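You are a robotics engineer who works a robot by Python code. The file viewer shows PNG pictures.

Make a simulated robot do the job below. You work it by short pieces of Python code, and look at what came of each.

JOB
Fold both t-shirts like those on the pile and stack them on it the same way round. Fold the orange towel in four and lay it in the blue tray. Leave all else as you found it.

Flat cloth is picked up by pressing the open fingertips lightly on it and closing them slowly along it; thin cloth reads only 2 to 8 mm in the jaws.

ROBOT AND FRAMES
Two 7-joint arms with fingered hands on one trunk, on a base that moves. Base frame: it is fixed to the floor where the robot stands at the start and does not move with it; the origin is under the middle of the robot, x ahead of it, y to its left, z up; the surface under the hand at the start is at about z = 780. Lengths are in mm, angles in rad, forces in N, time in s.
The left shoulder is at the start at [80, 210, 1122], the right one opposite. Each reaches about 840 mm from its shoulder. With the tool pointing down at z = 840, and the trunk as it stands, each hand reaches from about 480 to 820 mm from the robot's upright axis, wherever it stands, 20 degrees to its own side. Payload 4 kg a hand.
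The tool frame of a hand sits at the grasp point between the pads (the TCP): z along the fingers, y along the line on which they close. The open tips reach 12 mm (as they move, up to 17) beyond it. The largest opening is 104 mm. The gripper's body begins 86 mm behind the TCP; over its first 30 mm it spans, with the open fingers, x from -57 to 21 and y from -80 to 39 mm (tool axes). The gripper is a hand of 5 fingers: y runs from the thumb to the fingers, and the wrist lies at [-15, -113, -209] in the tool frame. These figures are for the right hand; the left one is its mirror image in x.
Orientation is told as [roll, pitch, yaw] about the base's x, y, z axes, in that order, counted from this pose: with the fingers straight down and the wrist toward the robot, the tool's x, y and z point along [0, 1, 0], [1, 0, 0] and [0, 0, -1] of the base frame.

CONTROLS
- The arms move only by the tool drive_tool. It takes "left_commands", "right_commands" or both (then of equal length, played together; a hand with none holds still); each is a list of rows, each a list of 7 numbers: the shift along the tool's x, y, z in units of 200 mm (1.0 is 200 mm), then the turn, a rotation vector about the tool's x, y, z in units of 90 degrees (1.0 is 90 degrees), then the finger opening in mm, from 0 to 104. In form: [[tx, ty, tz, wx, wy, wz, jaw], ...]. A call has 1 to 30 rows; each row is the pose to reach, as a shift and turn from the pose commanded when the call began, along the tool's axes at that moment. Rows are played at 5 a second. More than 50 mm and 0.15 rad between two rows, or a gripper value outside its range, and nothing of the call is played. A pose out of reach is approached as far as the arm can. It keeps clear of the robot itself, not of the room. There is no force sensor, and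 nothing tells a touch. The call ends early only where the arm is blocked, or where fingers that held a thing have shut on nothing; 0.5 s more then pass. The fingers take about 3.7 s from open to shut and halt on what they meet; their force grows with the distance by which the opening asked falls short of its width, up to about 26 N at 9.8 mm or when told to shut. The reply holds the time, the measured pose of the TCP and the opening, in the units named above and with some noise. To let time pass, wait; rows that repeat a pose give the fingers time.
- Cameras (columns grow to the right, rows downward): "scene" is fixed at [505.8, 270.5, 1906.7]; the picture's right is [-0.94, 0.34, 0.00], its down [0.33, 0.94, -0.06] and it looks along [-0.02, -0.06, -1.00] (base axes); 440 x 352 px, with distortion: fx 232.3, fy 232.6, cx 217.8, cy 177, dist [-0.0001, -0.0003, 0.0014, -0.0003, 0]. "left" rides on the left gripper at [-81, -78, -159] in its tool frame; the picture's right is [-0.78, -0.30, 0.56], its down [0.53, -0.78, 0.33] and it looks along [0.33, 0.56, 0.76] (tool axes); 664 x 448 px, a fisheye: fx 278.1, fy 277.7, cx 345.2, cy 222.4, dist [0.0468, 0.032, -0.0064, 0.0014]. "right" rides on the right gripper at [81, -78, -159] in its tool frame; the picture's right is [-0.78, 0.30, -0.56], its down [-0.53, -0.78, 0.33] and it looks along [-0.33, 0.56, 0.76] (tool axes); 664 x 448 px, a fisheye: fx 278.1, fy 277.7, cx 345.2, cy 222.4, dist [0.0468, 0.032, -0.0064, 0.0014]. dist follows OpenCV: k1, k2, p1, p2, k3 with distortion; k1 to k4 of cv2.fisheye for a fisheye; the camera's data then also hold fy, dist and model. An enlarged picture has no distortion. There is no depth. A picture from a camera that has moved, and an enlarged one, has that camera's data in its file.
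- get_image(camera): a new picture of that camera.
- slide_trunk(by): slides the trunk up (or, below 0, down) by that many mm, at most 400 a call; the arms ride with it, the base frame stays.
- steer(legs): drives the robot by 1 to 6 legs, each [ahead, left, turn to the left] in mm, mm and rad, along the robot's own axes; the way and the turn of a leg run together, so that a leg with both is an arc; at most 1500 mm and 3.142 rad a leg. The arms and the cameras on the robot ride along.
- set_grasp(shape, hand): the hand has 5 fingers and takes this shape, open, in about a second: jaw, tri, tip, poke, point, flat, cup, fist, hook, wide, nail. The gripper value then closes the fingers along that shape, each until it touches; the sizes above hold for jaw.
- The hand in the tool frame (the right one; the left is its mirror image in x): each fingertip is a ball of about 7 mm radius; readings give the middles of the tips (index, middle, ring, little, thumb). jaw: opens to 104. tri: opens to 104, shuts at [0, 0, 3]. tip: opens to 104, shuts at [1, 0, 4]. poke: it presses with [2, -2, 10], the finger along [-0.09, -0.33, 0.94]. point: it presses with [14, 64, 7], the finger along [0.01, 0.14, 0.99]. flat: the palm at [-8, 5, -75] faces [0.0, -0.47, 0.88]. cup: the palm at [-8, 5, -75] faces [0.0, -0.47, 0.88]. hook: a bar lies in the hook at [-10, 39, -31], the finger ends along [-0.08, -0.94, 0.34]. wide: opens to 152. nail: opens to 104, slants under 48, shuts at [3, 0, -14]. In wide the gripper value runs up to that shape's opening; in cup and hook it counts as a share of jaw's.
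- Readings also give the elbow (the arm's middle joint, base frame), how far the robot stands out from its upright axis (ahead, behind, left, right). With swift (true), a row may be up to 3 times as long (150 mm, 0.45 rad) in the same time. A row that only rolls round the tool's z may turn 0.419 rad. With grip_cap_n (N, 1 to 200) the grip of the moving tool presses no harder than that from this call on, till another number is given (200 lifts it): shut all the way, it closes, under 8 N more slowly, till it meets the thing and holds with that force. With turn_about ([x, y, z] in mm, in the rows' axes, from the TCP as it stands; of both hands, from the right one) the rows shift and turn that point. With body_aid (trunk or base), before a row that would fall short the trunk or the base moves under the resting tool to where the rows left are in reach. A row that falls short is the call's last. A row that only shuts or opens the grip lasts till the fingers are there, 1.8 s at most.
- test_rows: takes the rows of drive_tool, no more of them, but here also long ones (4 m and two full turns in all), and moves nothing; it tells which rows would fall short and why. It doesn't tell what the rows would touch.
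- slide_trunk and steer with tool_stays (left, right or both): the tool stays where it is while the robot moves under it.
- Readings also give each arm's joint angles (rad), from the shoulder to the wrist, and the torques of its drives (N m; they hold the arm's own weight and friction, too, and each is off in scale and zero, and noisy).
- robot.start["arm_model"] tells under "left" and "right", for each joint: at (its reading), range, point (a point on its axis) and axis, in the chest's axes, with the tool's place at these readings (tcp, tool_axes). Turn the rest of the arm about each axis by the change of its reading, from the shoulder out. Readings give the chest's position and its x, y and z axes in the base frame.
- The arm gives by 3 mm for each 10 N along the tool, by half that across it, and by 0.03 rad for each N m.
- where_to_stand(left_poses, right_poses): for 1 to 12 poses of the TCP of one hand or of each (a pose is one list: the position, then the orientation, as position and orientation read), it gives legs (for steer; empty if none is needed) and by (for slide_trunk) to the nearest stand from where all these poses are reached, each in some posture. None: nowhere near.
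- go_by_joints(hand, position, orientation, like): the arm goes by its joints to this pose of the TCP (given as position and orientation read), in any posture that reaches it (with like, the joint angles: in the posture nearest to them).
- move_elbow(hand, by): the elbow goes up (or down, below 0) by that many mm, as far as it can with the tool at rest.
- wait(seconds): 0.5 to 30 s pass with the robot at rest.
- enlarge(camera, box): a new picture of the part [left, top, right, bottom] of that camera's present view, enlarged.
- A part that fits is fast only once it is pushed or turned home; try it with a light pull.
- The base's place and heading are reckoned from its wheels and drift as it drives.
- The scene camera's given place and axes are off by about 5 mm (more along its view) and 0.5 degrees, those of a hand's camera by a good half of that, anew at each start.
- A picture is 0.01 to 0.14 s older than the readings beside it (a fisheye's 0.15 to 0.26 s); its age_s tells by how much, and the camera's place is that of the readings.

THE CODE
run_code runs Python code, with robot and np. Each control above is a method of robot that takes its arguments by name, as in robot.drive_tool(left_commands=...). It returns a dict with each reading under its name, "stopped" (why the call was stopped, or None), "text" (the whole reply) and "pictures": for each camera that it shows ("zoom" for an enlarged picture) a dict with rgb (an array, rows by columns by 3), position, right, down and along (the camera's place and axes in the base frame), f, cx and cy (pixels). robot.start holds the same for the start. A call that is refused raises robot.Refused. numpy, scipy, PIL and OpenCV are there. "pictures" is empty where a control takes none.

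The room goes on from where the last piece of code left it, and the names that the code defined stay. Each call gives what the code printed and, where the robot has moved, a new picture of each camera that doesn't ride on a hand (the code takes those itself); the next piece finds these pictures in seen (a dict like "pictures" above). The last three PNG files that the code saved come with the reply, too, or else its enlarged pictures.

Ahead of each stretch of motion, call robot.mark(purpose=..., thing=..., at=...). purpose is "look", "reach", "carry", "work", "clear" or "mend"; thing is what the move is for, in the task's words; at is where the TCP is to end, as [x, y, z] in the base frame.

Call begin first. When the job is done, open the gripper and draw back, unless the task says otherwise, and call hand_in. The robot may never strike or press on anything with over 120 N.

Request:
begin()

```text
The code runs in /workdir/runs/start0.
t: 0.0
left_position: [310.8, 340.6, 1018.4]
left_orientation: [-0.002, 0.002, 0.0]
left_grip_width: 103.7
left_shape: jaw
left_fingertips: [[-6.0, 58.9, 3.3], [10.5, 59.1, 4.4], [27.6, 59.6, 0.3], [43.2, 56.4, -19.2], [0.6, -58.3, 2.2]]
left_joint angles: [-1.564, -1.162, 2.499, 2.283, 1.473, -1.957, 0.394]
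left_joint torques: [-0.3, -10.04, 2.57, -1.74, -0.41, 0.8, -0.01]
left_elbow: [66.0, 479.0, 987.9]
right_position: [529.9, 13.2, 926.2]
right_orientation: [0.0, 0.002, 0.0]
right_grip_width: 103.7
right_shape: jaw
right_fingertips: [[6.0, 58.7, 3.7], [-11.3, 59.5, 4.5], [-27.8, 58.5, -0.1], [-43.0, 57.0, -18.8], [0.2, -58.7, 2.3]]
right_joint angles: [-0.813, 0.853, 0.37, 1.581, -0.562, -1.73, 0.195]
right_joint torques: [1.03, 12.62, -0.98, 4.74, -0.26, 0.89, 0.13]
right_elbow: [222.0, -50.0, 910.0]
trunk travel left (down, up): [-497.0, 343.0]
robot x, y, heading: [1.3, -0.7, -0.0]
stands out: [610.0, 270.0, 550.0, 300.0]
chest position: [2.1, 1.8, 1121.6]
chest axes: [[1.0, 0.0, -0.0019], [0.0, 1.0, -0.0016], [0.0019, 0.0016, 1.0]]
at 0 s; pictures: scene
```

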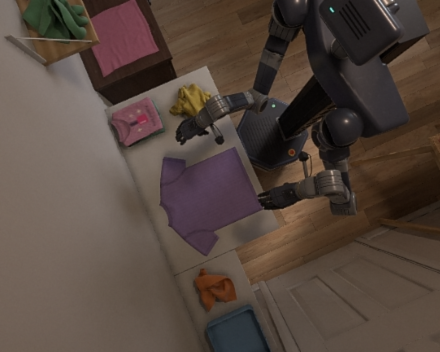

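```python
import os, json
from PIL import Image
print(robot.start.keys())
print(robot.start['text'] if 'text' in robot.start else '')
p=robot.start['pictures']['scene']
print({k:(v if k!='rgb' else v.shape) for k,v in p.items()})
print(json.dumps(robot.start['arm_model'],default=lambda o:o.tolist()))
r=robot.enlarge(camera='scene',box=[90,50,310,270])
z=r['pictures']['zoom']
print({k:(v if k!='rgb' else v.shape) for k,v in z.items()})
Image.fromarray(z['rgb']).save('a.png')
r=robot.enlarge(camera='scene',box=[100,85,175,160])
Image.fromarray(r['pictures']['zoom']['rgb']).save('b.png')
r=robot.enlarge(camera='scene',box=[170,240,290,352])
Image.fromarray(r['pictures']['zoom']['rgb']).save('c.png')
```

```text
dict_keys(['stopped', 'text', 't', 'left_position', 'left_orientation', 'left_grip_width', 'left_shape', 'left_fingertips', 'left_joint angles', 'left_joint torques', 'left_elbow', 'right_position', 'right_orientation', 'right_grip_width', 'right_shape', 'right_fingertips', 'right_joint angles', 'right_joint torques', 'right_elbow', 'trunk travel left (down, up)', 'robot x, y, heading', 'stands out', 'chest position', 'chest axes', 'pictures', 'arm_model'])
t: 0.0
left_position: [310.8, 340.6, 1018.4]
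left_orientation: [-0.002, 0.002, 0.0]
left_grip_width: 103.7
left_shape: jaw
left_fingertips: [[-6.0, 58.9, 3.3], [10.5, 59.1, 4.4], [27.6, 59.6, 0.3], [43.2, 56.4, -19.2], [0.6, -58.3, 2.2]]
left_joint angles: [-1.564, -1.162, 2.499, 2.283, 1.473, -1.957, 0.394]
left_joint torques: [-0.3, -10.04, 2.57, -1.74, -0.41, 0.8, -0.01]
left_elbow: [66.0, 479.0, 987.9]
right_position: [529.9, 13.2, 926.2]
right_orientation: [0.0, 0.002, 0.0]
right_grip_width: 103.7
right_shape: jaw
right_fingertips: [[6.0, 58.7, 3.7], [-11.3, 59.5, 4.5], [-27.8, 58.5, -0.1], [-43.0, 57.0, -18.8], [0.2, -58.7, 2.3]]
right_joint angles: [-0.813, 0.853, 0.37, 1.581, -0.562, -1.73, 0.195]
right_joint torques: [1.03, 12.62, -0.98, 4.74, -0.26, 0.89, 0.13]
right_elbow: [222.0, -50.0, 910.0]
trunk travel left (down, up): [-497.0, 343.0]
robot x, y, heading: [1.3, -0.7, -0.0]
stands out: [610.0, 270.0, 550.0, 300.0]
chest position: [2.1, 1.8, 1121.6]
chest axes: [[1.0, 0.0, -0.0019], [0.0, 1.0, -0.0016], [0.0019, 0.0016, 1.0]]
{'position': array([ 505.8,  270.5, 1906.7]), 'right': array([-0.9421,  0.3353,  0.    ]), 'down': array([ 0.3347,  0.9403, -0.0617]), 'along': array([-0.0207, -0.0581, -0.9981]), 'f': 232.3, 'cx': 217.8, 'cy': 177.0, 'fy': 232.6, 'dist': array([-0.0001, -0.0003,  0.0014, -0.0003,  0.    ]), 'model': 'radial', 'age_s': 0.062, 'rgb': (352, 440, 3)}
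{"left": {"at": [-1.56434, -1.16152, 2.49861, 2.28307, 1.47358, -1.95721, 0.39479], "range": [[-1.8675, 1.8675], [-1.15192, 2.16421], [-2.56563, 2.56563], [0.03491, 2.56563], [-2.86234, 2.86234], [-2.00713, 2.00713], [-3.00197, 3.00197]], "point": [[77.8, 208.1, 70.6], [77.9, 208.2, 0.6], [77.4, 290.8, -35.1], [64.4, 477.2, -133.1], [100.3, 424.8, -58.4], [193.1, 352.0, 108.1], [235.3, 352.1, 52.3]], "axis": [[-0.0019, -0.0016, 1.0], [-1.0, -0.0065, -0.0019], [0.0052, -0.918, 0.3964], [0.8029, -0.2325, -0.5489], [-0.4545, 0.357, -0.8161], [-0.3059, -0.923, -0.2334], [-0.6036, -0.0015, 0.7973]], "slides": [false, false, false, false, false, false, false], "tcp": [307.0, 337.4, -100.9], "tool_axes": [[-0.0008, 1.0, 0.0014], [1.0, 0.0008, 0.0022], [0.0022, 0.0014, -1.0]]}, "right": {"at": [-0.8128, 0.85347, 0.36931, 1.58197, -0.56235, -1.72962, 0.19548], "range": [[-1.8675, 1.8675], [-1.15192, 2.16421], [-2.56563, 2.56563], [0.03491, 2.56563], [-2.86234, 2.86234], [-2.00713, 2.00713], [-3.00197, 3.00197]], "point": [[77.8, -211.9, 69.9], [77.9, -211.8, -0.1], [124.6, -162.4, -59.1], [220.0, -51.2, -210.8], [274.4, -44.0, -129.6], [412.4, -5.2, 15.6], [454.7, -5.1, -40.2]], "axis": [[0.0019, 0.0016, -1.0], [0.7263, -0.6874, 0.0003], [0.5193, 0.5484, -0.6555], [0.5147, -0.813, -0.2723], [0.6764, 0.1899, 0.7116], [0.1545, -0.9813, 0.1149], [0.604, 0.0018, -0.797]], "slides": [false, false, false, false, false, false, false], "tcp": [526.5, 10.2, -193.3], "tool_axes": [[0.0002, 1.0, 0.0024], [1.0, -0.0002, 0.0028], [0.0028, 0.0024, -1.0]]}}
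{'position': array([ 505.8,  270.5, 1906.7]), 'right': array([-0.9421,  0.3353,  0.    ]), 'down': array([ 0.3347,  0.9403, -0.0617]), 'along': array([-0.0207, -0.0581, -0.9981]), 'f': 370.3, 'cx': 248.2, 'cy': 202.8, 'age_s': 0.062, 'rgb': (351, 440, 3)}
at 0 s; pictures: a.png, b.png, c.png
```

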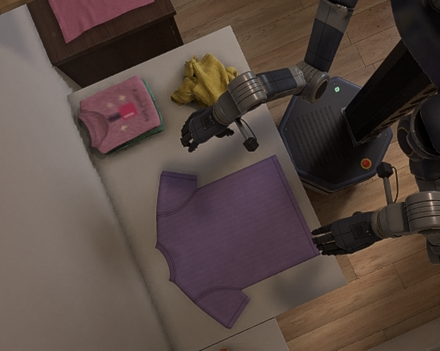

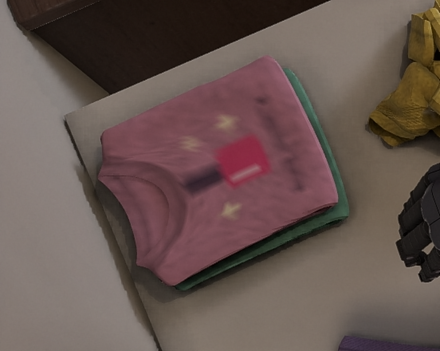

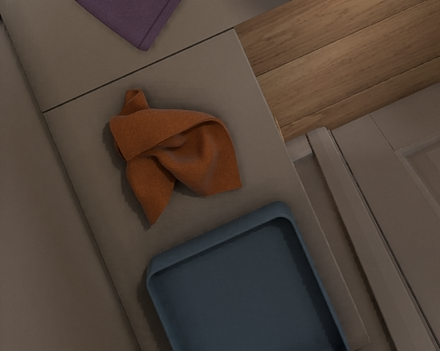

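```python
import cv2
from PIL import ImageDraw
def proj(pic,P):
    P=np.asarray(P,float); d=P-np.array(pic['position'])
    x=d@np.array(pic['right']); y=d@np.array(pic['down']); z=d@np.array(pic['along'])
    fx=pic['f']; fy=pic.get('fy',fx) or fx
    dist=pic.get('dist'); model=pic.get('model')
    if model=='fisheye':
        r=np.sqrt(x*x+y*y)+1e-9; th=np.arctan2(r,z); k=dist
        td=th*(1+k[0]*th**2+k[1]*th**4+k[2]*th**6+k[3]*th**8)
        u=fx*td*x/r+pic['cx']; v=fy*td*y/r+pic['cy']
        bad=th>1.45
    else:
        a=x/z;b=y/z
        if dist is not None:
            k1,k2,p1,p2,k3=dist; r2=a*a+b*b; q=1+k1*r2+k2*r2*r2+k3*r2**3
            a,b=a*q+2*p1*a*b+p2*(r2+2*a*a), b*q+p1*(r2+2*b*b)+2*p2*a*b
        u=fx*a+pic['cx']; v=fy*b+pic['cy']; bad=z<=0
    u=np.where(bad,-1e4,u); v=np.where(bad,-1e4,v)
    return np.stack([u,v],-1)
def ray(pic,uv):
    fx=pic['f']; fy=pic.get('fy',fx) or fx
    a=(uv[0]-pic['cx'])/fx; b=(uv[1]-pic['cy'])/fy
    if pic.get('model')=='fisheye':
        td=np.hypot(a,b); th=td; k=pic['dist']
        for i in range(30): th=td/(1+k[0]*th**2+k[1]*th**4+k[2]*th**6+k[3]*th**8)
        d=np.array([np.sin(th)*a/(td+1e-12),np.sin(th)*b/(td+1e-12),np.cos(th)])
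    else:
        if pic.get('dist') is not None:
            a,b=cv2.undistortPoints(np.array([[uv]],float),np.array([[fx,0,pic['cx']],[0,fy,pic['cy']],[0,0,1]]),np.array(pic['dist']))[0,0]
        d=np.array([a,b,1.])
    d=d[0]*np.array(pic['right'])+d[1]*np.array(pic['down'])+d[2]*np.array(pic['along'])
    return d/np.linalg.norm(d)
def hit(pic,uv,z=780):
    d=ray(pic,uv); o=np.array(pic['position']); return o+d*(z-o[2])/d[2]
def ortho(pics,x0,x1,y0,y1,z=780,s=1.0):
    # picture: up = +x, left = +y ; s px per mm
    xs=x1-(np.arange(int((x1-x0)*s))+.5)/s; ys=y1-(np.arange(int((y1-y0)*s))+.5)/s
    X,Y=np.meshgrid(xs,ys,indexing='ij'); P=np.stack([X,Y,np.full_like(X,z)],-1)
    out=np.zeros(X.shape+(3,),np.float32); W=np.zeros(X.shape,np.float32)
    for p in pics:
        uv=proj(p,P).astype(np.float32); h,w=p['rgb'].shape[:2]
        m=np.minimum(np.minimum(uv[...,0],w-1-uv[...,0]),np.minimum(uv[...,1],h-1-uv[...,1])).clip(0,30)
        im=cv2.remap(p['rgb'],uv[...,0],uv[...,1],cv2.INTER_CUBIC)
        out+=im*m[...,None]; W+=m
    return (out/np.maximum(W,1e-6)[...,None]).clip(0,255).astype(np.uint8)
def grid(img,x0,x1,y0,y1,s,step=50,gain=1.5,marks=()):
    img=(255*((img/255.)*gain).clip(0,1)**0.9).astype(np.uint8)
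    im=Image.fromarray(img).convert('RGBA'); ov=Image.new('RGBA',im.size); d=ImageDraw.Draw(ov)
    for x in range(int(np.ceil(x0/step)*step),int(x1)+1,step):
        v=(x1-x)*s; d.line([(0,v),(im.size[0],v)],fill=(255,255,255,70 if x%100==0 else 35)); d.text((2,v-11),str(x),fill=(255,255,0,255))
    for y in range(int(np.ceil(y0/step)*step),int(y1)+1,step):
        u=(y1-y)*s; d.line([(u,0),(u,im.size[1])],fill=(255,255,255,70 if y%100==0 else 35)); d.text((u+2,2),str(y),fill=(0,255,255,255))
    for m in marks:
        u=(y1-m[1])*s; v=(x1-m[0])*s; d.ellipse([u-3,v-3,u+3,v+3],outline=(255,0,0,255))
    return Image.alpha_composite(im,ov).convert('RGB')
def smap(x0,x1,y0,y1,z=780,s=1.0,name='map.png',tile=(100,80),step=50,gain=1.5,marks=()):
    sp=robot.start['pictures']['scene']
    c=proj(sp,[[x,y,z] for x in(x0,x1) for y in (y0,y1)])
    u0,v0=np.maximum(c.min(0)-3,0); u1,v1=np.minimum(c.max(0)+3,[440,352])
    pics=[]
    tw,th=tile
    nu=max(1,int(np.ceil((u1-u0-8)/(tw-8)))); nv=max(1,int(np.ceil((v1-v0-8)/(th-8))))
    for a in np.linspace(u0,max(u0,u1-tw),nu):
        for b in np.linspace(v0,max(v0,v1-th),nv):
            a2=min(a,440-tw); b2=min(b,352-th)
            pics.append(robot.enlarge(camera='scene',box=[int(a2),int(b2),int(a2)+tw,int(b2)+th])['pictures']['zoom'])
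    o=ortho(pics,x0,x1,y0,y1,z,s)
    grid(o,x0,x1,y0,y1,s,step,gain,marks).save(name)
    return o,pics
o,pics0=smap(200,1000,-400,1150,s=0.9)
```

```text
at 0 s; pictures: map.png
```

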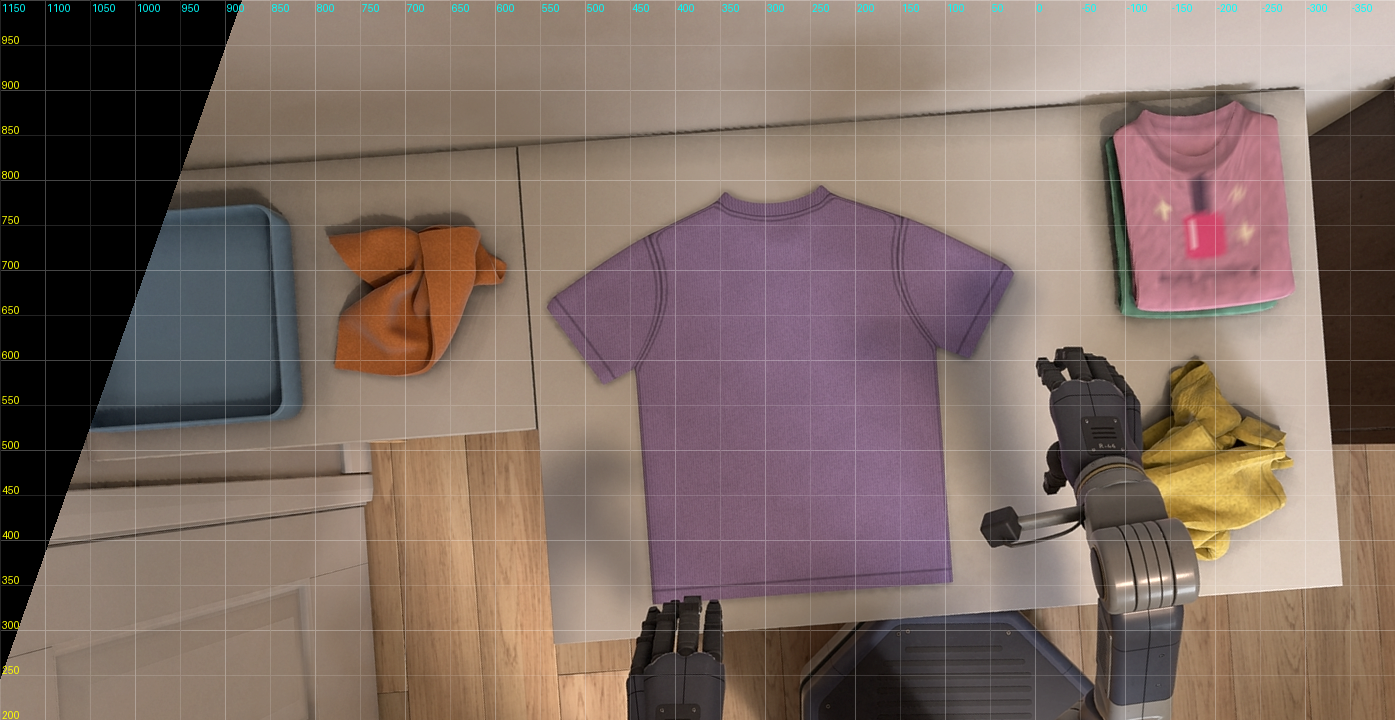

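```python
import time
def cam(c,name=None,gain=1.3,up=1.5):
    p=robot.get_image(camera=c)['pictures'][c]
    if name:
        im=(p['rgb'].astype(float)*gain).clip(0,255).astype(np.uint8)
        Image.fromarray(cv2.resize(im,None,fx=up,fy=up,interpolation=cv2.INTER_CUBIC)).save(name)
    return p
pl0=cam('left','l.png'); pr0=cam('right','r.png')
print({k:v for k,v in pr0.items() if k!='rgb'})
o,_=smap(330,920,-360,100,s=1.8,tile=(74,59))
```

```text
{'position': array([ 451.3,   94.1, 1084.8]), 'right': array([ 0.2971, -0.7759,  0.5566]), 'down': array([-0.7769, -0.5353, -0.3316]), 'along': array([ 0.5552, -0.3339, -0.7618]), 'f': 278.1, 'cx': 345.2, 'cy': 222.4, 'fy': 277.7, 'dist': array([ 0.0468,  0.032 , -0.0064,  0.0014]), 'model': 'fisheye', 'age_s': 0.204}
at 0 s; pictures: l.png, r.png, map.png
```

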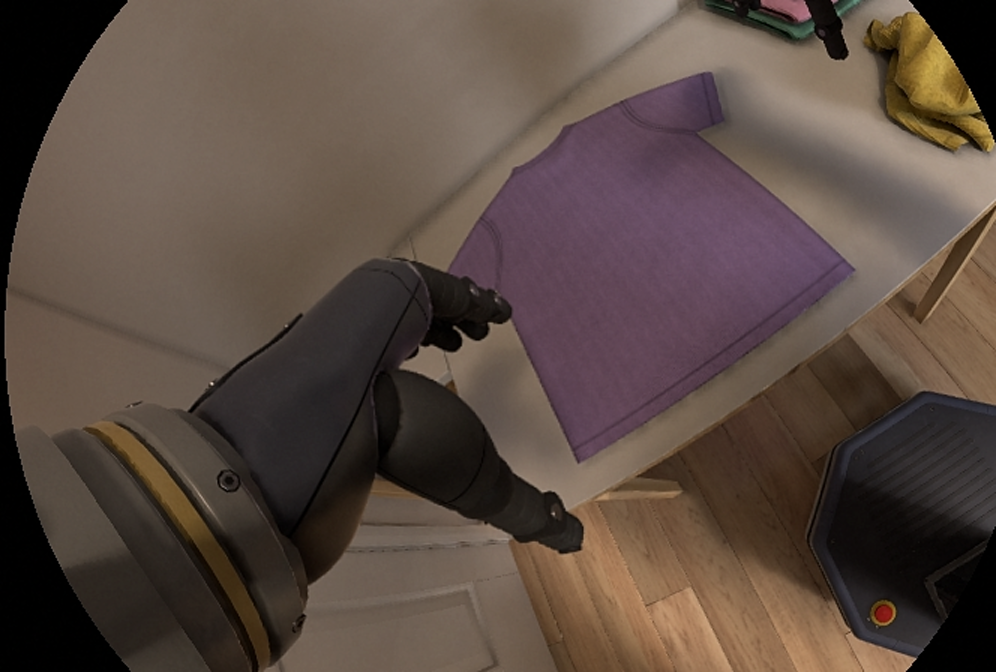

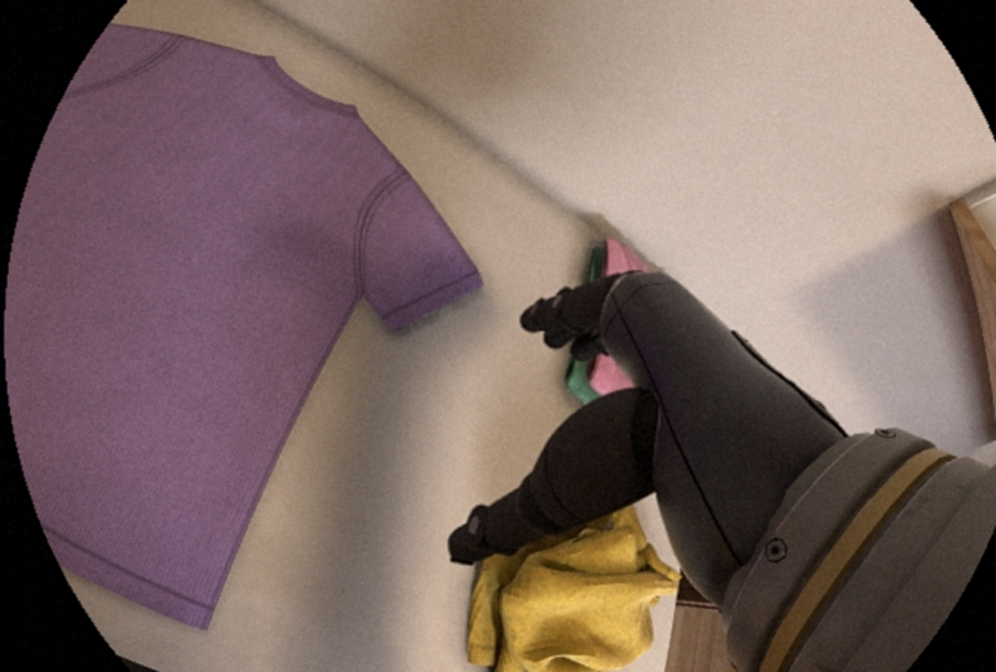

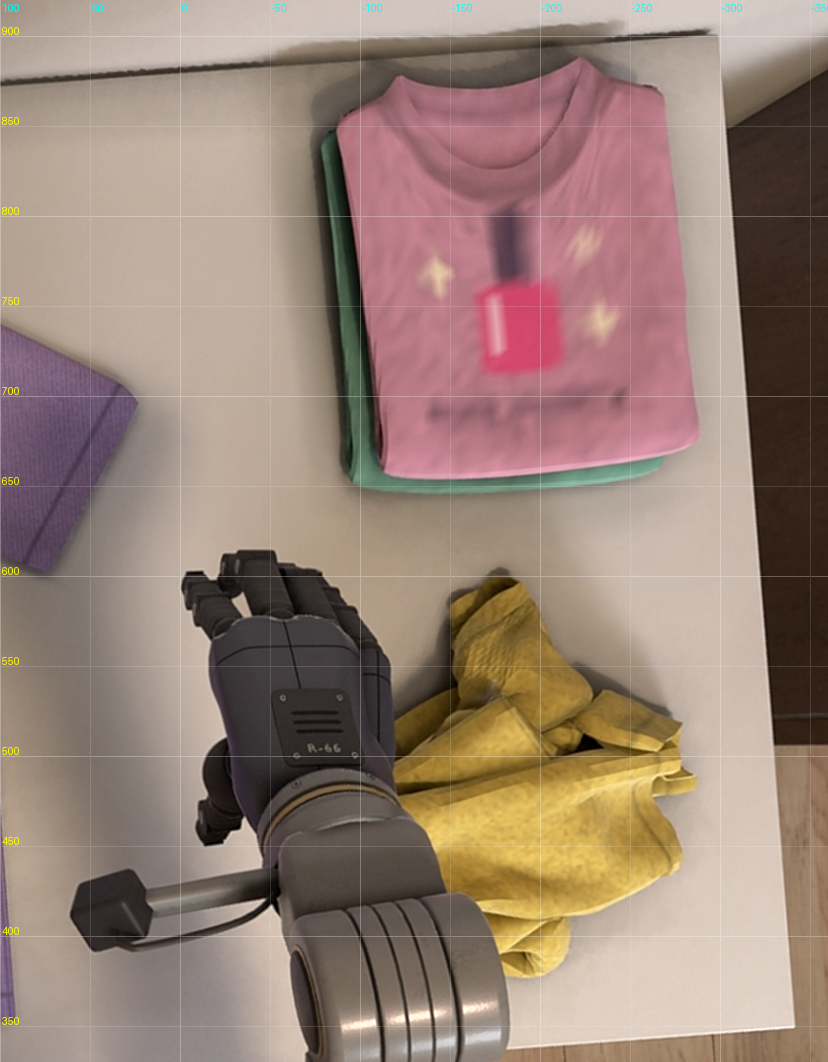

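```python
x0,x1,y0,y1=280,900,-320,600
a=ortho(pics0,x0,x1,y0,y1,780,1); b=ortho([pl0],x0,x1,y0,y1,780,1); c=ortho([pr0],x0,x1,y0,y1,780,1)
def pmask(o):
    o=o.astype(float); return ((o[...,2]-o[...,1])/(o.sum(-1)+20)>0.04)&(o.sum(-1)>60)
def show_edges(base,others,name):
    im=(base*1.5).clip(0,255).astype(np.uint8).copy()
    for o,col in others:
        cs,_=cv2.findContours(cv2.morphologyEx(pmask(o).astype(np.uint8),cv2.MORPH_OPEN,np.ones((3,3))),cv2.RETR_EXTERNAL,cv2.CHAIN_APPROX_NONE)
        cs=[k for k in cs if cv2.contourArea(k)>2000]
        cv2.drawContours(im,cs,-1,col,1)
        for k in cs:
            ap=cv2.approxPolyDP(k,5,True)[:,0]
            print(col,[(x1-int(v),y1-int(u)) for u,v in ap])
    grid(im,x0,x1,y0,y1,1,gain=1).save(name)
show_edges(a,[(a,(255,255,255)),(b,(0,255,0)),(c,(255,0,0))],'a.png')
grid(b,x0,x1,y0,y1,1).save('b.png')
o,_=smap(640,850,150,440,s=3.5,tile=(74,59),name='c.png')
```

```text
(255, 255, 255) [(702, 28), (753, 131), (792, 240), (779, 261), (773, 292), (785, 345), (727, 450), (670, 534), (656, 540), (575, 480), (592, 447), (588, 443), (331, 423), (332, 393), (340, 387), (334, 354), (354, 94), (614, 111), (605, 72), (694, 25)]
(255, 255, 255) [(803, -186), (796, -173), (766, -177), (758, -163), (715, -167), (711, -180), (715, -206), (723, -213), (763, -210), (772, -190)]
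(0, 255, 0) [(713, 24), (764, 133), (788, 224), (800, 234), (783, 278), (794, 340), (703, 500), (685, 500), (662, 473), (643, 470), (604, 437), (572, 428), (531, 433), (345, 421), (363, 92), (623, 107), (628, 103), (619, 65), (697, 23)]
(255, 0, 0) [(702, 479), (669, 463), (673, 452), (684, 462), (698, 460), (690, 450), (702, 449), (687, 432), (690, 443), (677, 440), (688, 454), (673, 447), (668, 455), (669, 439), (680, 432), (661, 429), (663, 449), (650, 439), (646, 446), (639, 441), (649, 432), (626, 416), (635, 412), (649, 429), (643, 418), (656, 422), (666, 404), (647, 410), (653, 418), (630, 405), (615, 408), (613, 416), (619, 421), (624, 415), (630, 424), (625, 430), (642, 431), (639, 438), (625, 437), (623, 422), (618, 430), (609, 416), (599, 421), (595, 410), (581, 410), (557, 390), (558, 382), (550, 388), (411, 265), (349, 184), (356, 86), (615, 103), (609, 62), (690, 18), (702, 19), (751, 117), (764, 158), (755, 162), (768, 169), (775, 203), (788, 222), (782, 233), (775, 232), (782, 235), (780, 250), (770, 251), (777, 255), (774, 305), (783, 330), (743, 395), (741, 411), (729, 410), (726, 442), (709, 453)]
at 0 s; pictures: a.png, b.png, c.png
```

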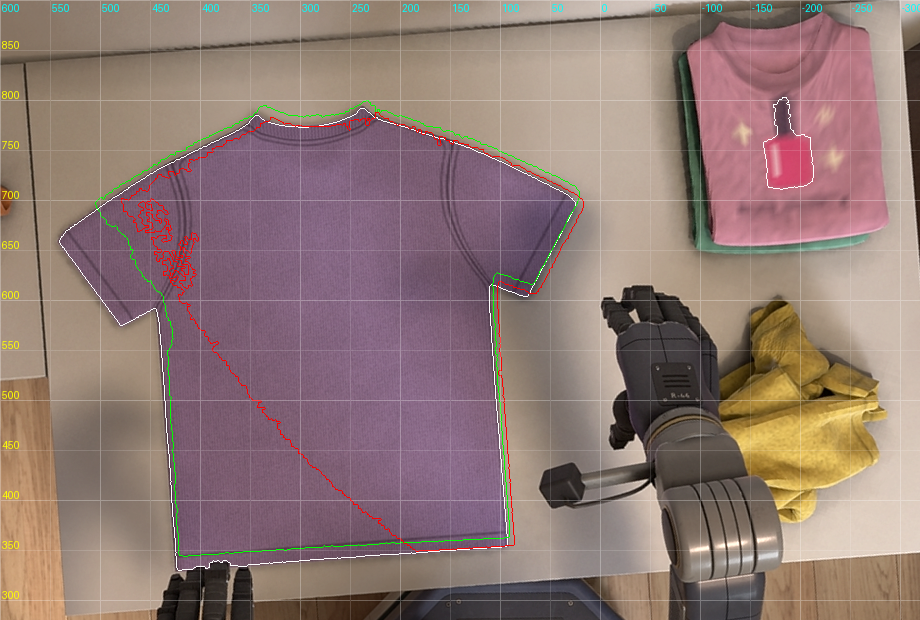

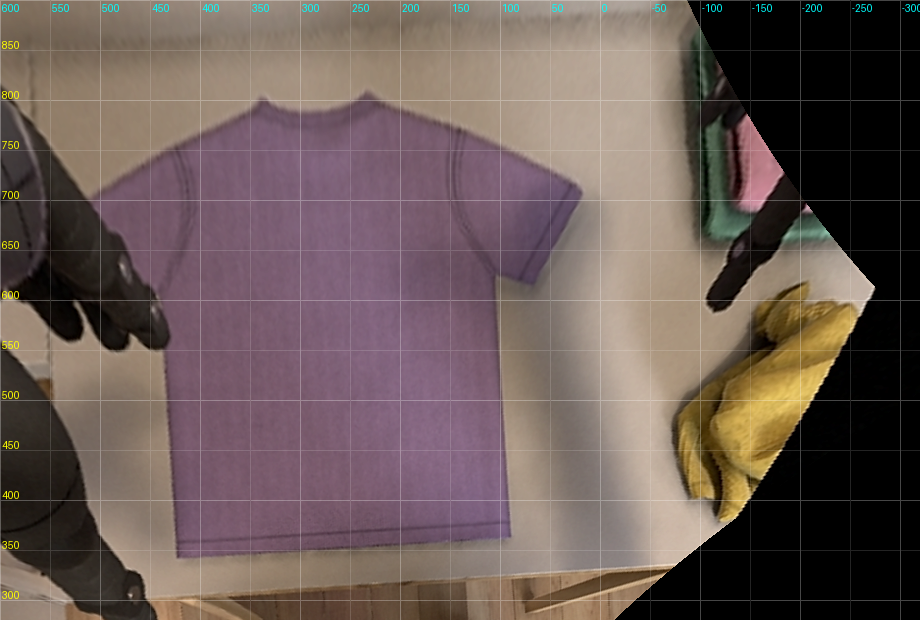

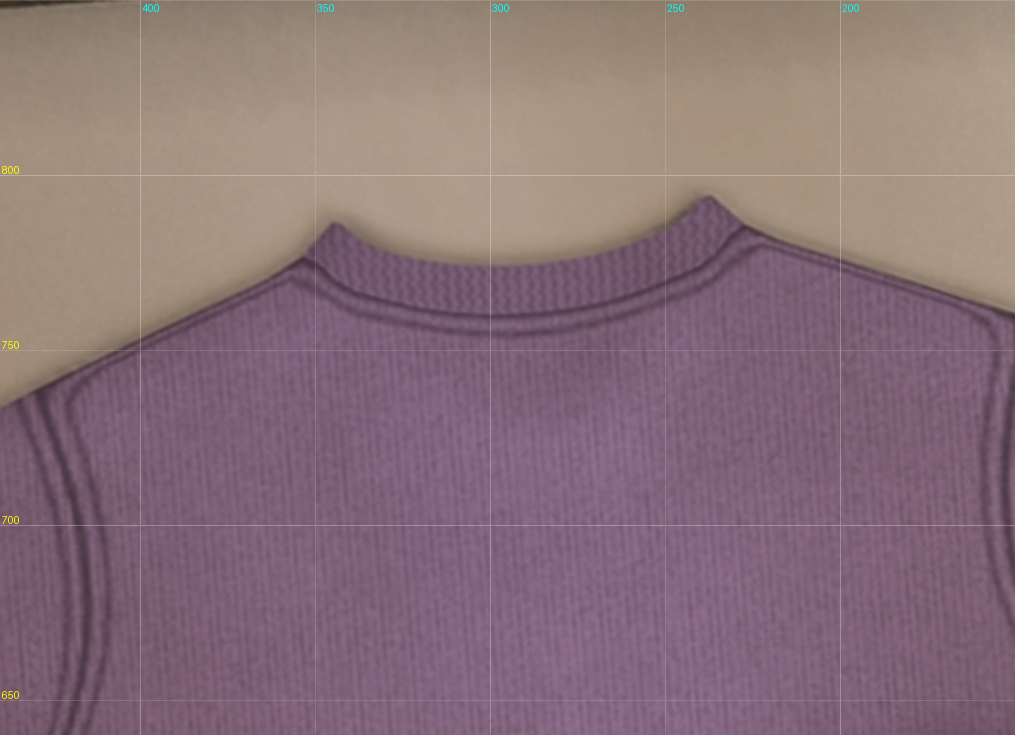

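```python
from scipy.spatial.transform import Rotation as Rot, Slerp
from scipy.optimize import least_squares
R0=np.array([[0,1,0],[1,0,0],[0,0,-1.]]).T
def RPY(r,p,y): return Rot.from_euler('xyz',[r,p,y]).as_matrix()@R0
def toRPY(R): return Rot.from_matrix(R@R0.T).as_euler('xyz')
D=np.pi/180
def Rz(a): return Rot.from_rotvec([0,0,a]).as_matrix()
def ORI(yaw,tilt=0,side=0):
    # yaw deg; tilt>0: fingertips swing toward the finger side (wrist lowers on thumb side); side: roll about closing axis
    return Rz(yaw*D)@Rot.from_euler('xy',[side*D,-tilt*D]).as_matrix()@R0
AM=robot.start['arm_model']
def rodr(a,t):
    K=np.array([[0,-a[2],a[1]],[a[2],0,-a[0]],[-a[1],a[0],0]]); return np.eye(3)+np.sin(t)*K+(1-np.cos(t))*K@K
_A={h:dict(at=np.array(AM[h]['at']),rg=np.array(AM[h]['range']),pt=np.array(AM[h]['point']),ax=np.array([np.array(a)/np.linalg.norm(a) for a in AM[h]['axis']]),tcp=np.array(AM[h]['tcp']),R=np.array(AM[h]['tool_axes']).T) for h in('left','right')}
def fk(h,q,full=False):
    m=_A[h]; R=np.eye(3); t=np.zeros(3); P=[];AX=[]
    for i in range(7):
        P.append(R@m['pt'][i]+t); AX.append(R@m['ax'][i])
        Ri=rodr(m['ax'][i],q[i]-m['at'][i]); t=t+R@(m['pt'][i]-Ri@m['pt'][i]); R=R@Ri
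    p=R@m['tcp']+t; Rt=R@m['R']
    return (p,Rt,np.array(P),np.array(AX)) if full else (p,Rt)
def ik(h,p,R,q0,iters=80,mar=0.06):
    m=_A[h]; lo=m['rg'][:,0]+mar; hi=m['rg'][:,1]-mar; q=np.clip(np.array(q0,float),lo,hi)
    for it in range(iters):
        pp,RR,P,AX=fk(h,q,True)
        e=np.r_[(p-pp)/300,Rot.from_matrix(R@RR.T).as_rotvec()]
        if np.linalg.norm(e)<2e-3: return q,True
        J=np.vstack([np.cross(AX,pp-P).T/300,AX.T])
        act=np.ones(7)
        for k in range(3):
            Ja=J*act; dq=Ja.T@np.linalg.solve(Ja@Ja.T+2e-3*np.eye(6),e)
            bad=((q<=lo+1e-6)&(dq<0))|((q>=hi-1e-6)&(dq>0))
            if not bad.any(): break
            act[bad]=0
        n=np.abs(dq).max()
        if n>0.3: dq*=0.3/n
        q=np.clip(q+dq,lo,hi)
    return q,False
S=dict(robot.start)
print(fk('right',S['right_joint angles'])[0]+S['chest position'])
qs={'right':np.array(S['right_joint angles']),'left':np.array(S['left_joint angles'])}
qn={'right':np.array([-0.2,0.2,-0.9,1.7,-0.7,-1.5,0.0])}
def reach(h,p,R,chest,seeds=None):
    pc=np.array(p)-np.array(chest)
    mir=np.array([1,-1,-1,1,-1,1,-1])
    rs=np.random.RandomState(0); m=_A[h]
    for q0 in [qs[h]]+[m['rg'][:,0]+(m['rg'][:,1]-m['rg'][:,0])*(0.2+0.6*rs.rand(7)) for i in range(4)]:
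        q,ok=ik(h,pc,R,q0,50)
        if ok: return q
    return None
t0=time.time()
for cz in (1122,1250,1350):
  for yaw in (0,90):
    print('chest',cz,'yaw',yaw)
    for x in (850,750,650,550,450,350,280):
        print(x,''.join('#' if reach('right',[x,y,785],ORI(yaw),[0,0,cz]) is not None else '.' for y in range(400,-501,-100)))
print(time.time()-t0)
```

```text
[528.41700852  12.02316693 927.66517961]
chest 1122 yaw 0
850 ..........
750 .....###..
650 ...#######
550 ..########
450 .#########
350 .#########
280 .#########
chest 1122 yaw 90
850 ..........
750 ..........
650 ..........
550 ..#######.
450 .#########
350 ##########
280 ##########
chest 1250 yaw 0
850 ..........
750 ..........
650 ....#####.
550 ..########
450 ..########
350 .#########
280 .#########
chest 1250 yaw 90
850 ..........
750 ..........
650 ..........
550 ...#####..
450 ..#######.
350 .#########
280 .#########
chest 1350 yaw 0
850 ..........
750 ..........
650 .....###..
550 ...#######
450 ..########
350 ..########
280 ..########
chest 1350 yaw 90
850 ..........
750 ..........
650 ..........
550 ..........
450 ...#####..
350 ..#######.
280 .#########
17.40747880935669
at 0 s; pictures: none, as the robot has not moved
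```

```python
def zoom(c,box,name,gain=1.5,up=2):
    p=robot.enlarge(camera=c,box=box)['pictures']['zoom']
    im=(p['rgb'].astype(float)*gain).clip(0,255).astype(np.uint8)
    Image.fromarray(cv2.resize(im,None,fx=up,fy=up,interpolation=cv2.INTER_CUBIC)).save(name); return p
o,_=smap(-700,900,-700,1250,z=0,s=0.6,name='a.png',tile=(150,120),step=100,gain=1.8)
zs=zoom('scene',[0,0,150,120],'b.png')
zr=zoom('right',[440,60,664,300],'c.png',gain=1.1)
```

```text
at 0 s; pictures: a.png, b.png, c.png
```

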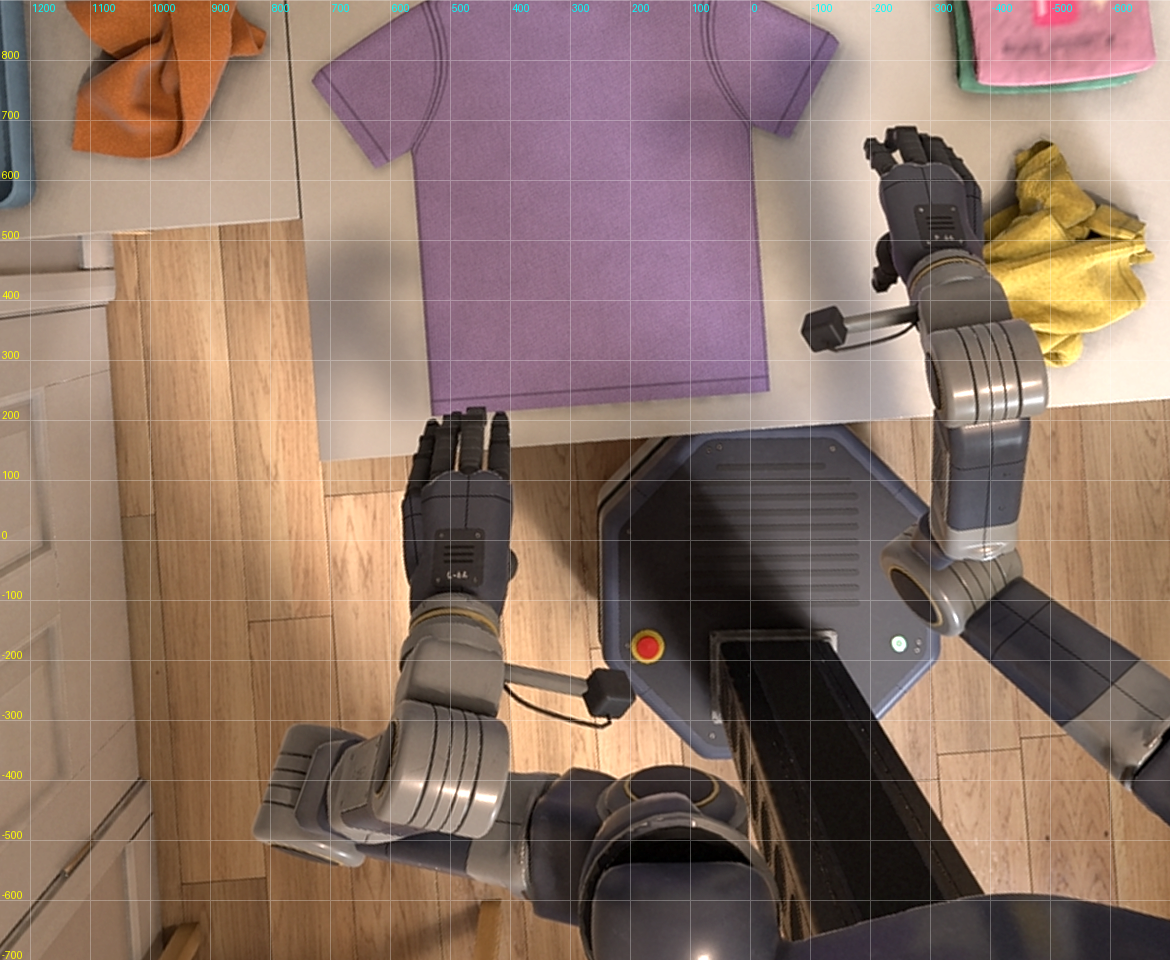

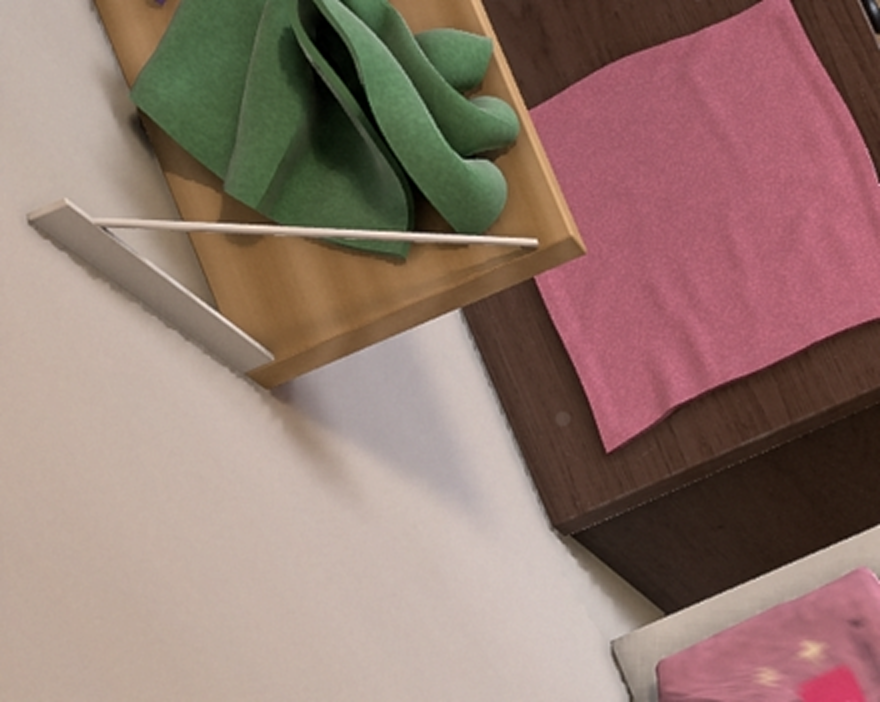

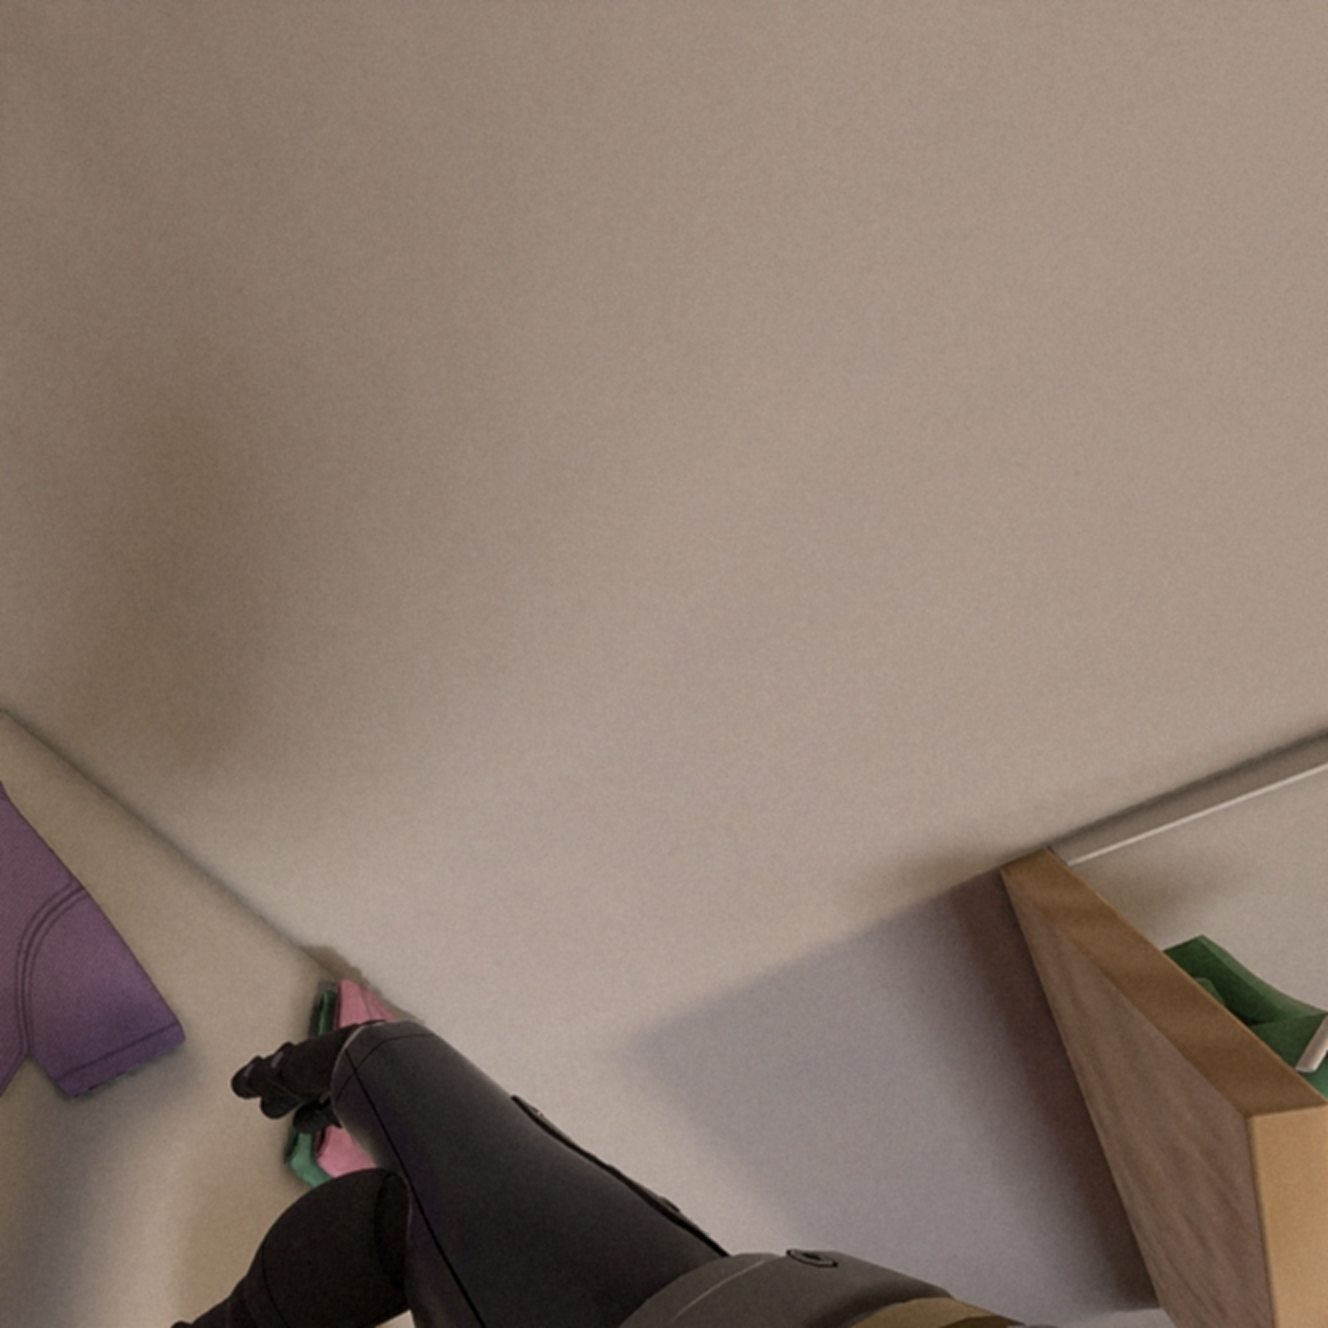

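```python
def tri(*obs):
    A=np.zeros((3,3));b=np.zeros(3)
    for p,uv in obs:
        d=ray(p,uv); M=np.eye(3)-np.outer(d,d); A+=M; b+=M@np.array(p['position'])
    X=np.linalg.solve(A,b)
    return X.round(1),[round(float(np.linalg.norm(np.cross(X-np.array(p['position']),ray(p,uv)))),1) for p,uv in obs]
print('shelf wall bottom',tri((zs,(271/2,390/2)),(zr,(1001/2,868/2))))
print('shelf front bottom',tri((zs,(585/2,255/2)),(zr,(1250/2,1117/2))))
# table legs seen by left camera
print('right leg foot',hit(pl0,(920/1.5,320/1.5),0),'left leg foot',hit(pl0,(680/1.5,488/1.5),0))
zl=zoom('left',[340,130,664,400],'a.png',gain=1.8,up=1.6)
print(robot.where_to_stand(left_poses=[[670,520,785,0,0,-1.5],[690,200,795,0,0,-1.5]],right_poses=[[345,420,785,0,0,1.64],[355,270,795,0,0,1.64]]))
```

```text
shelf wall bottom (array([ 902. , -317.3, 1158.4]), [6.5, 6.5])
shelf front bottom (array([ 707.5, -330.2, 1159.6]), [5.1, 5.1])
right leg foot [ 399.19000075 -296.52207234    0.        ] left leg foot [352.92472427 488.9798678    0.        ]
{'stopped': None, 'text': 'legs: [[225.0, 150.0, 0.0]]\nby: 0.0', 'legs': [[225.0, 150.0, 0.0]], 'by': 0.0, 'pictures': {}}
at 0 s; pictures: scene, a.png
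```

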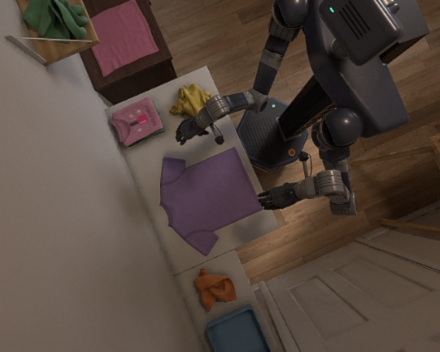

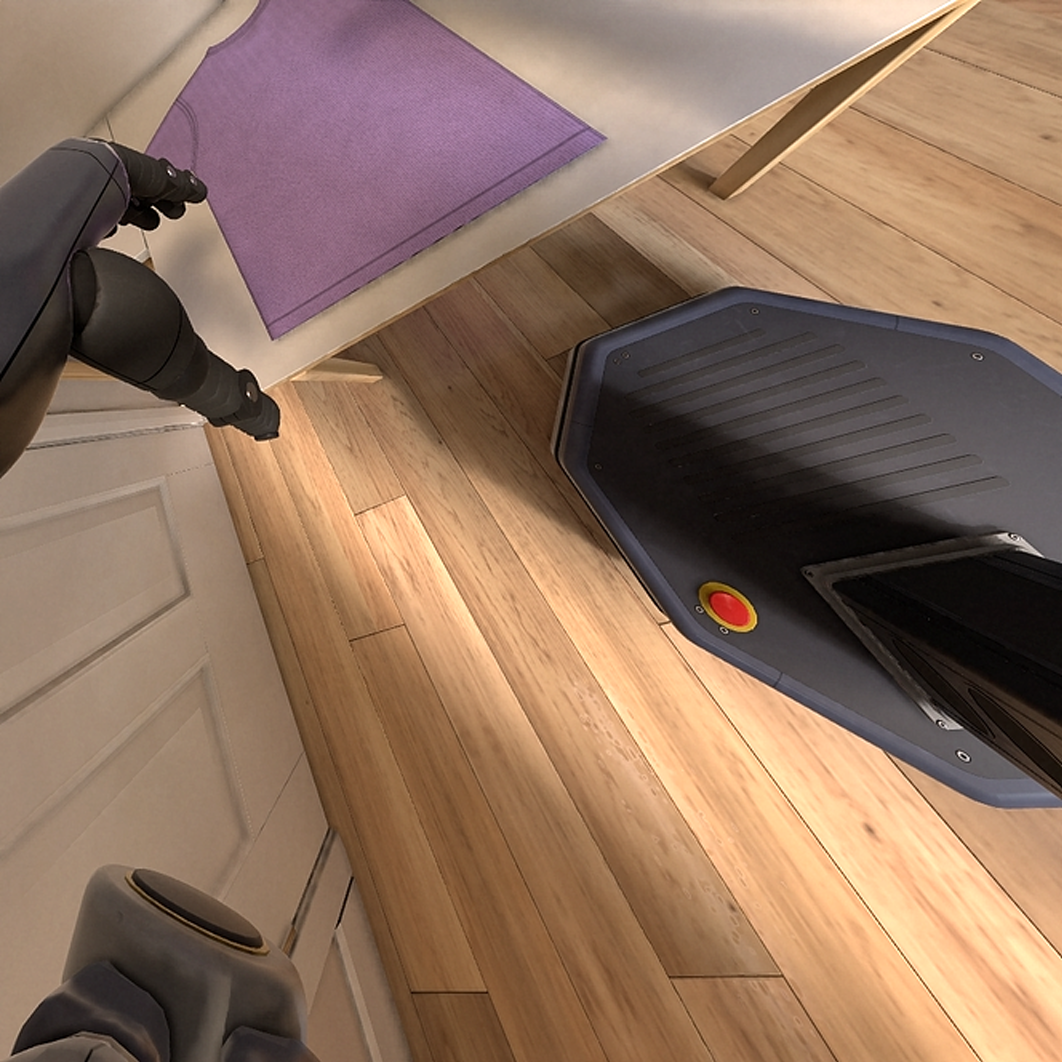

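```python
z1=zoom('right',[225,150,345,240],'a.png',gain=1.4,up=1.3)
z2=zoom('left',[450,0,600,70],'b.png',gain=1.6,up=1.3)
z3=zoom('right',[290,320,470,448],'c.png',gain=1.4,up=1.3)
```

```text
at 0 s; pictures: a.png, b.png, c.png
```

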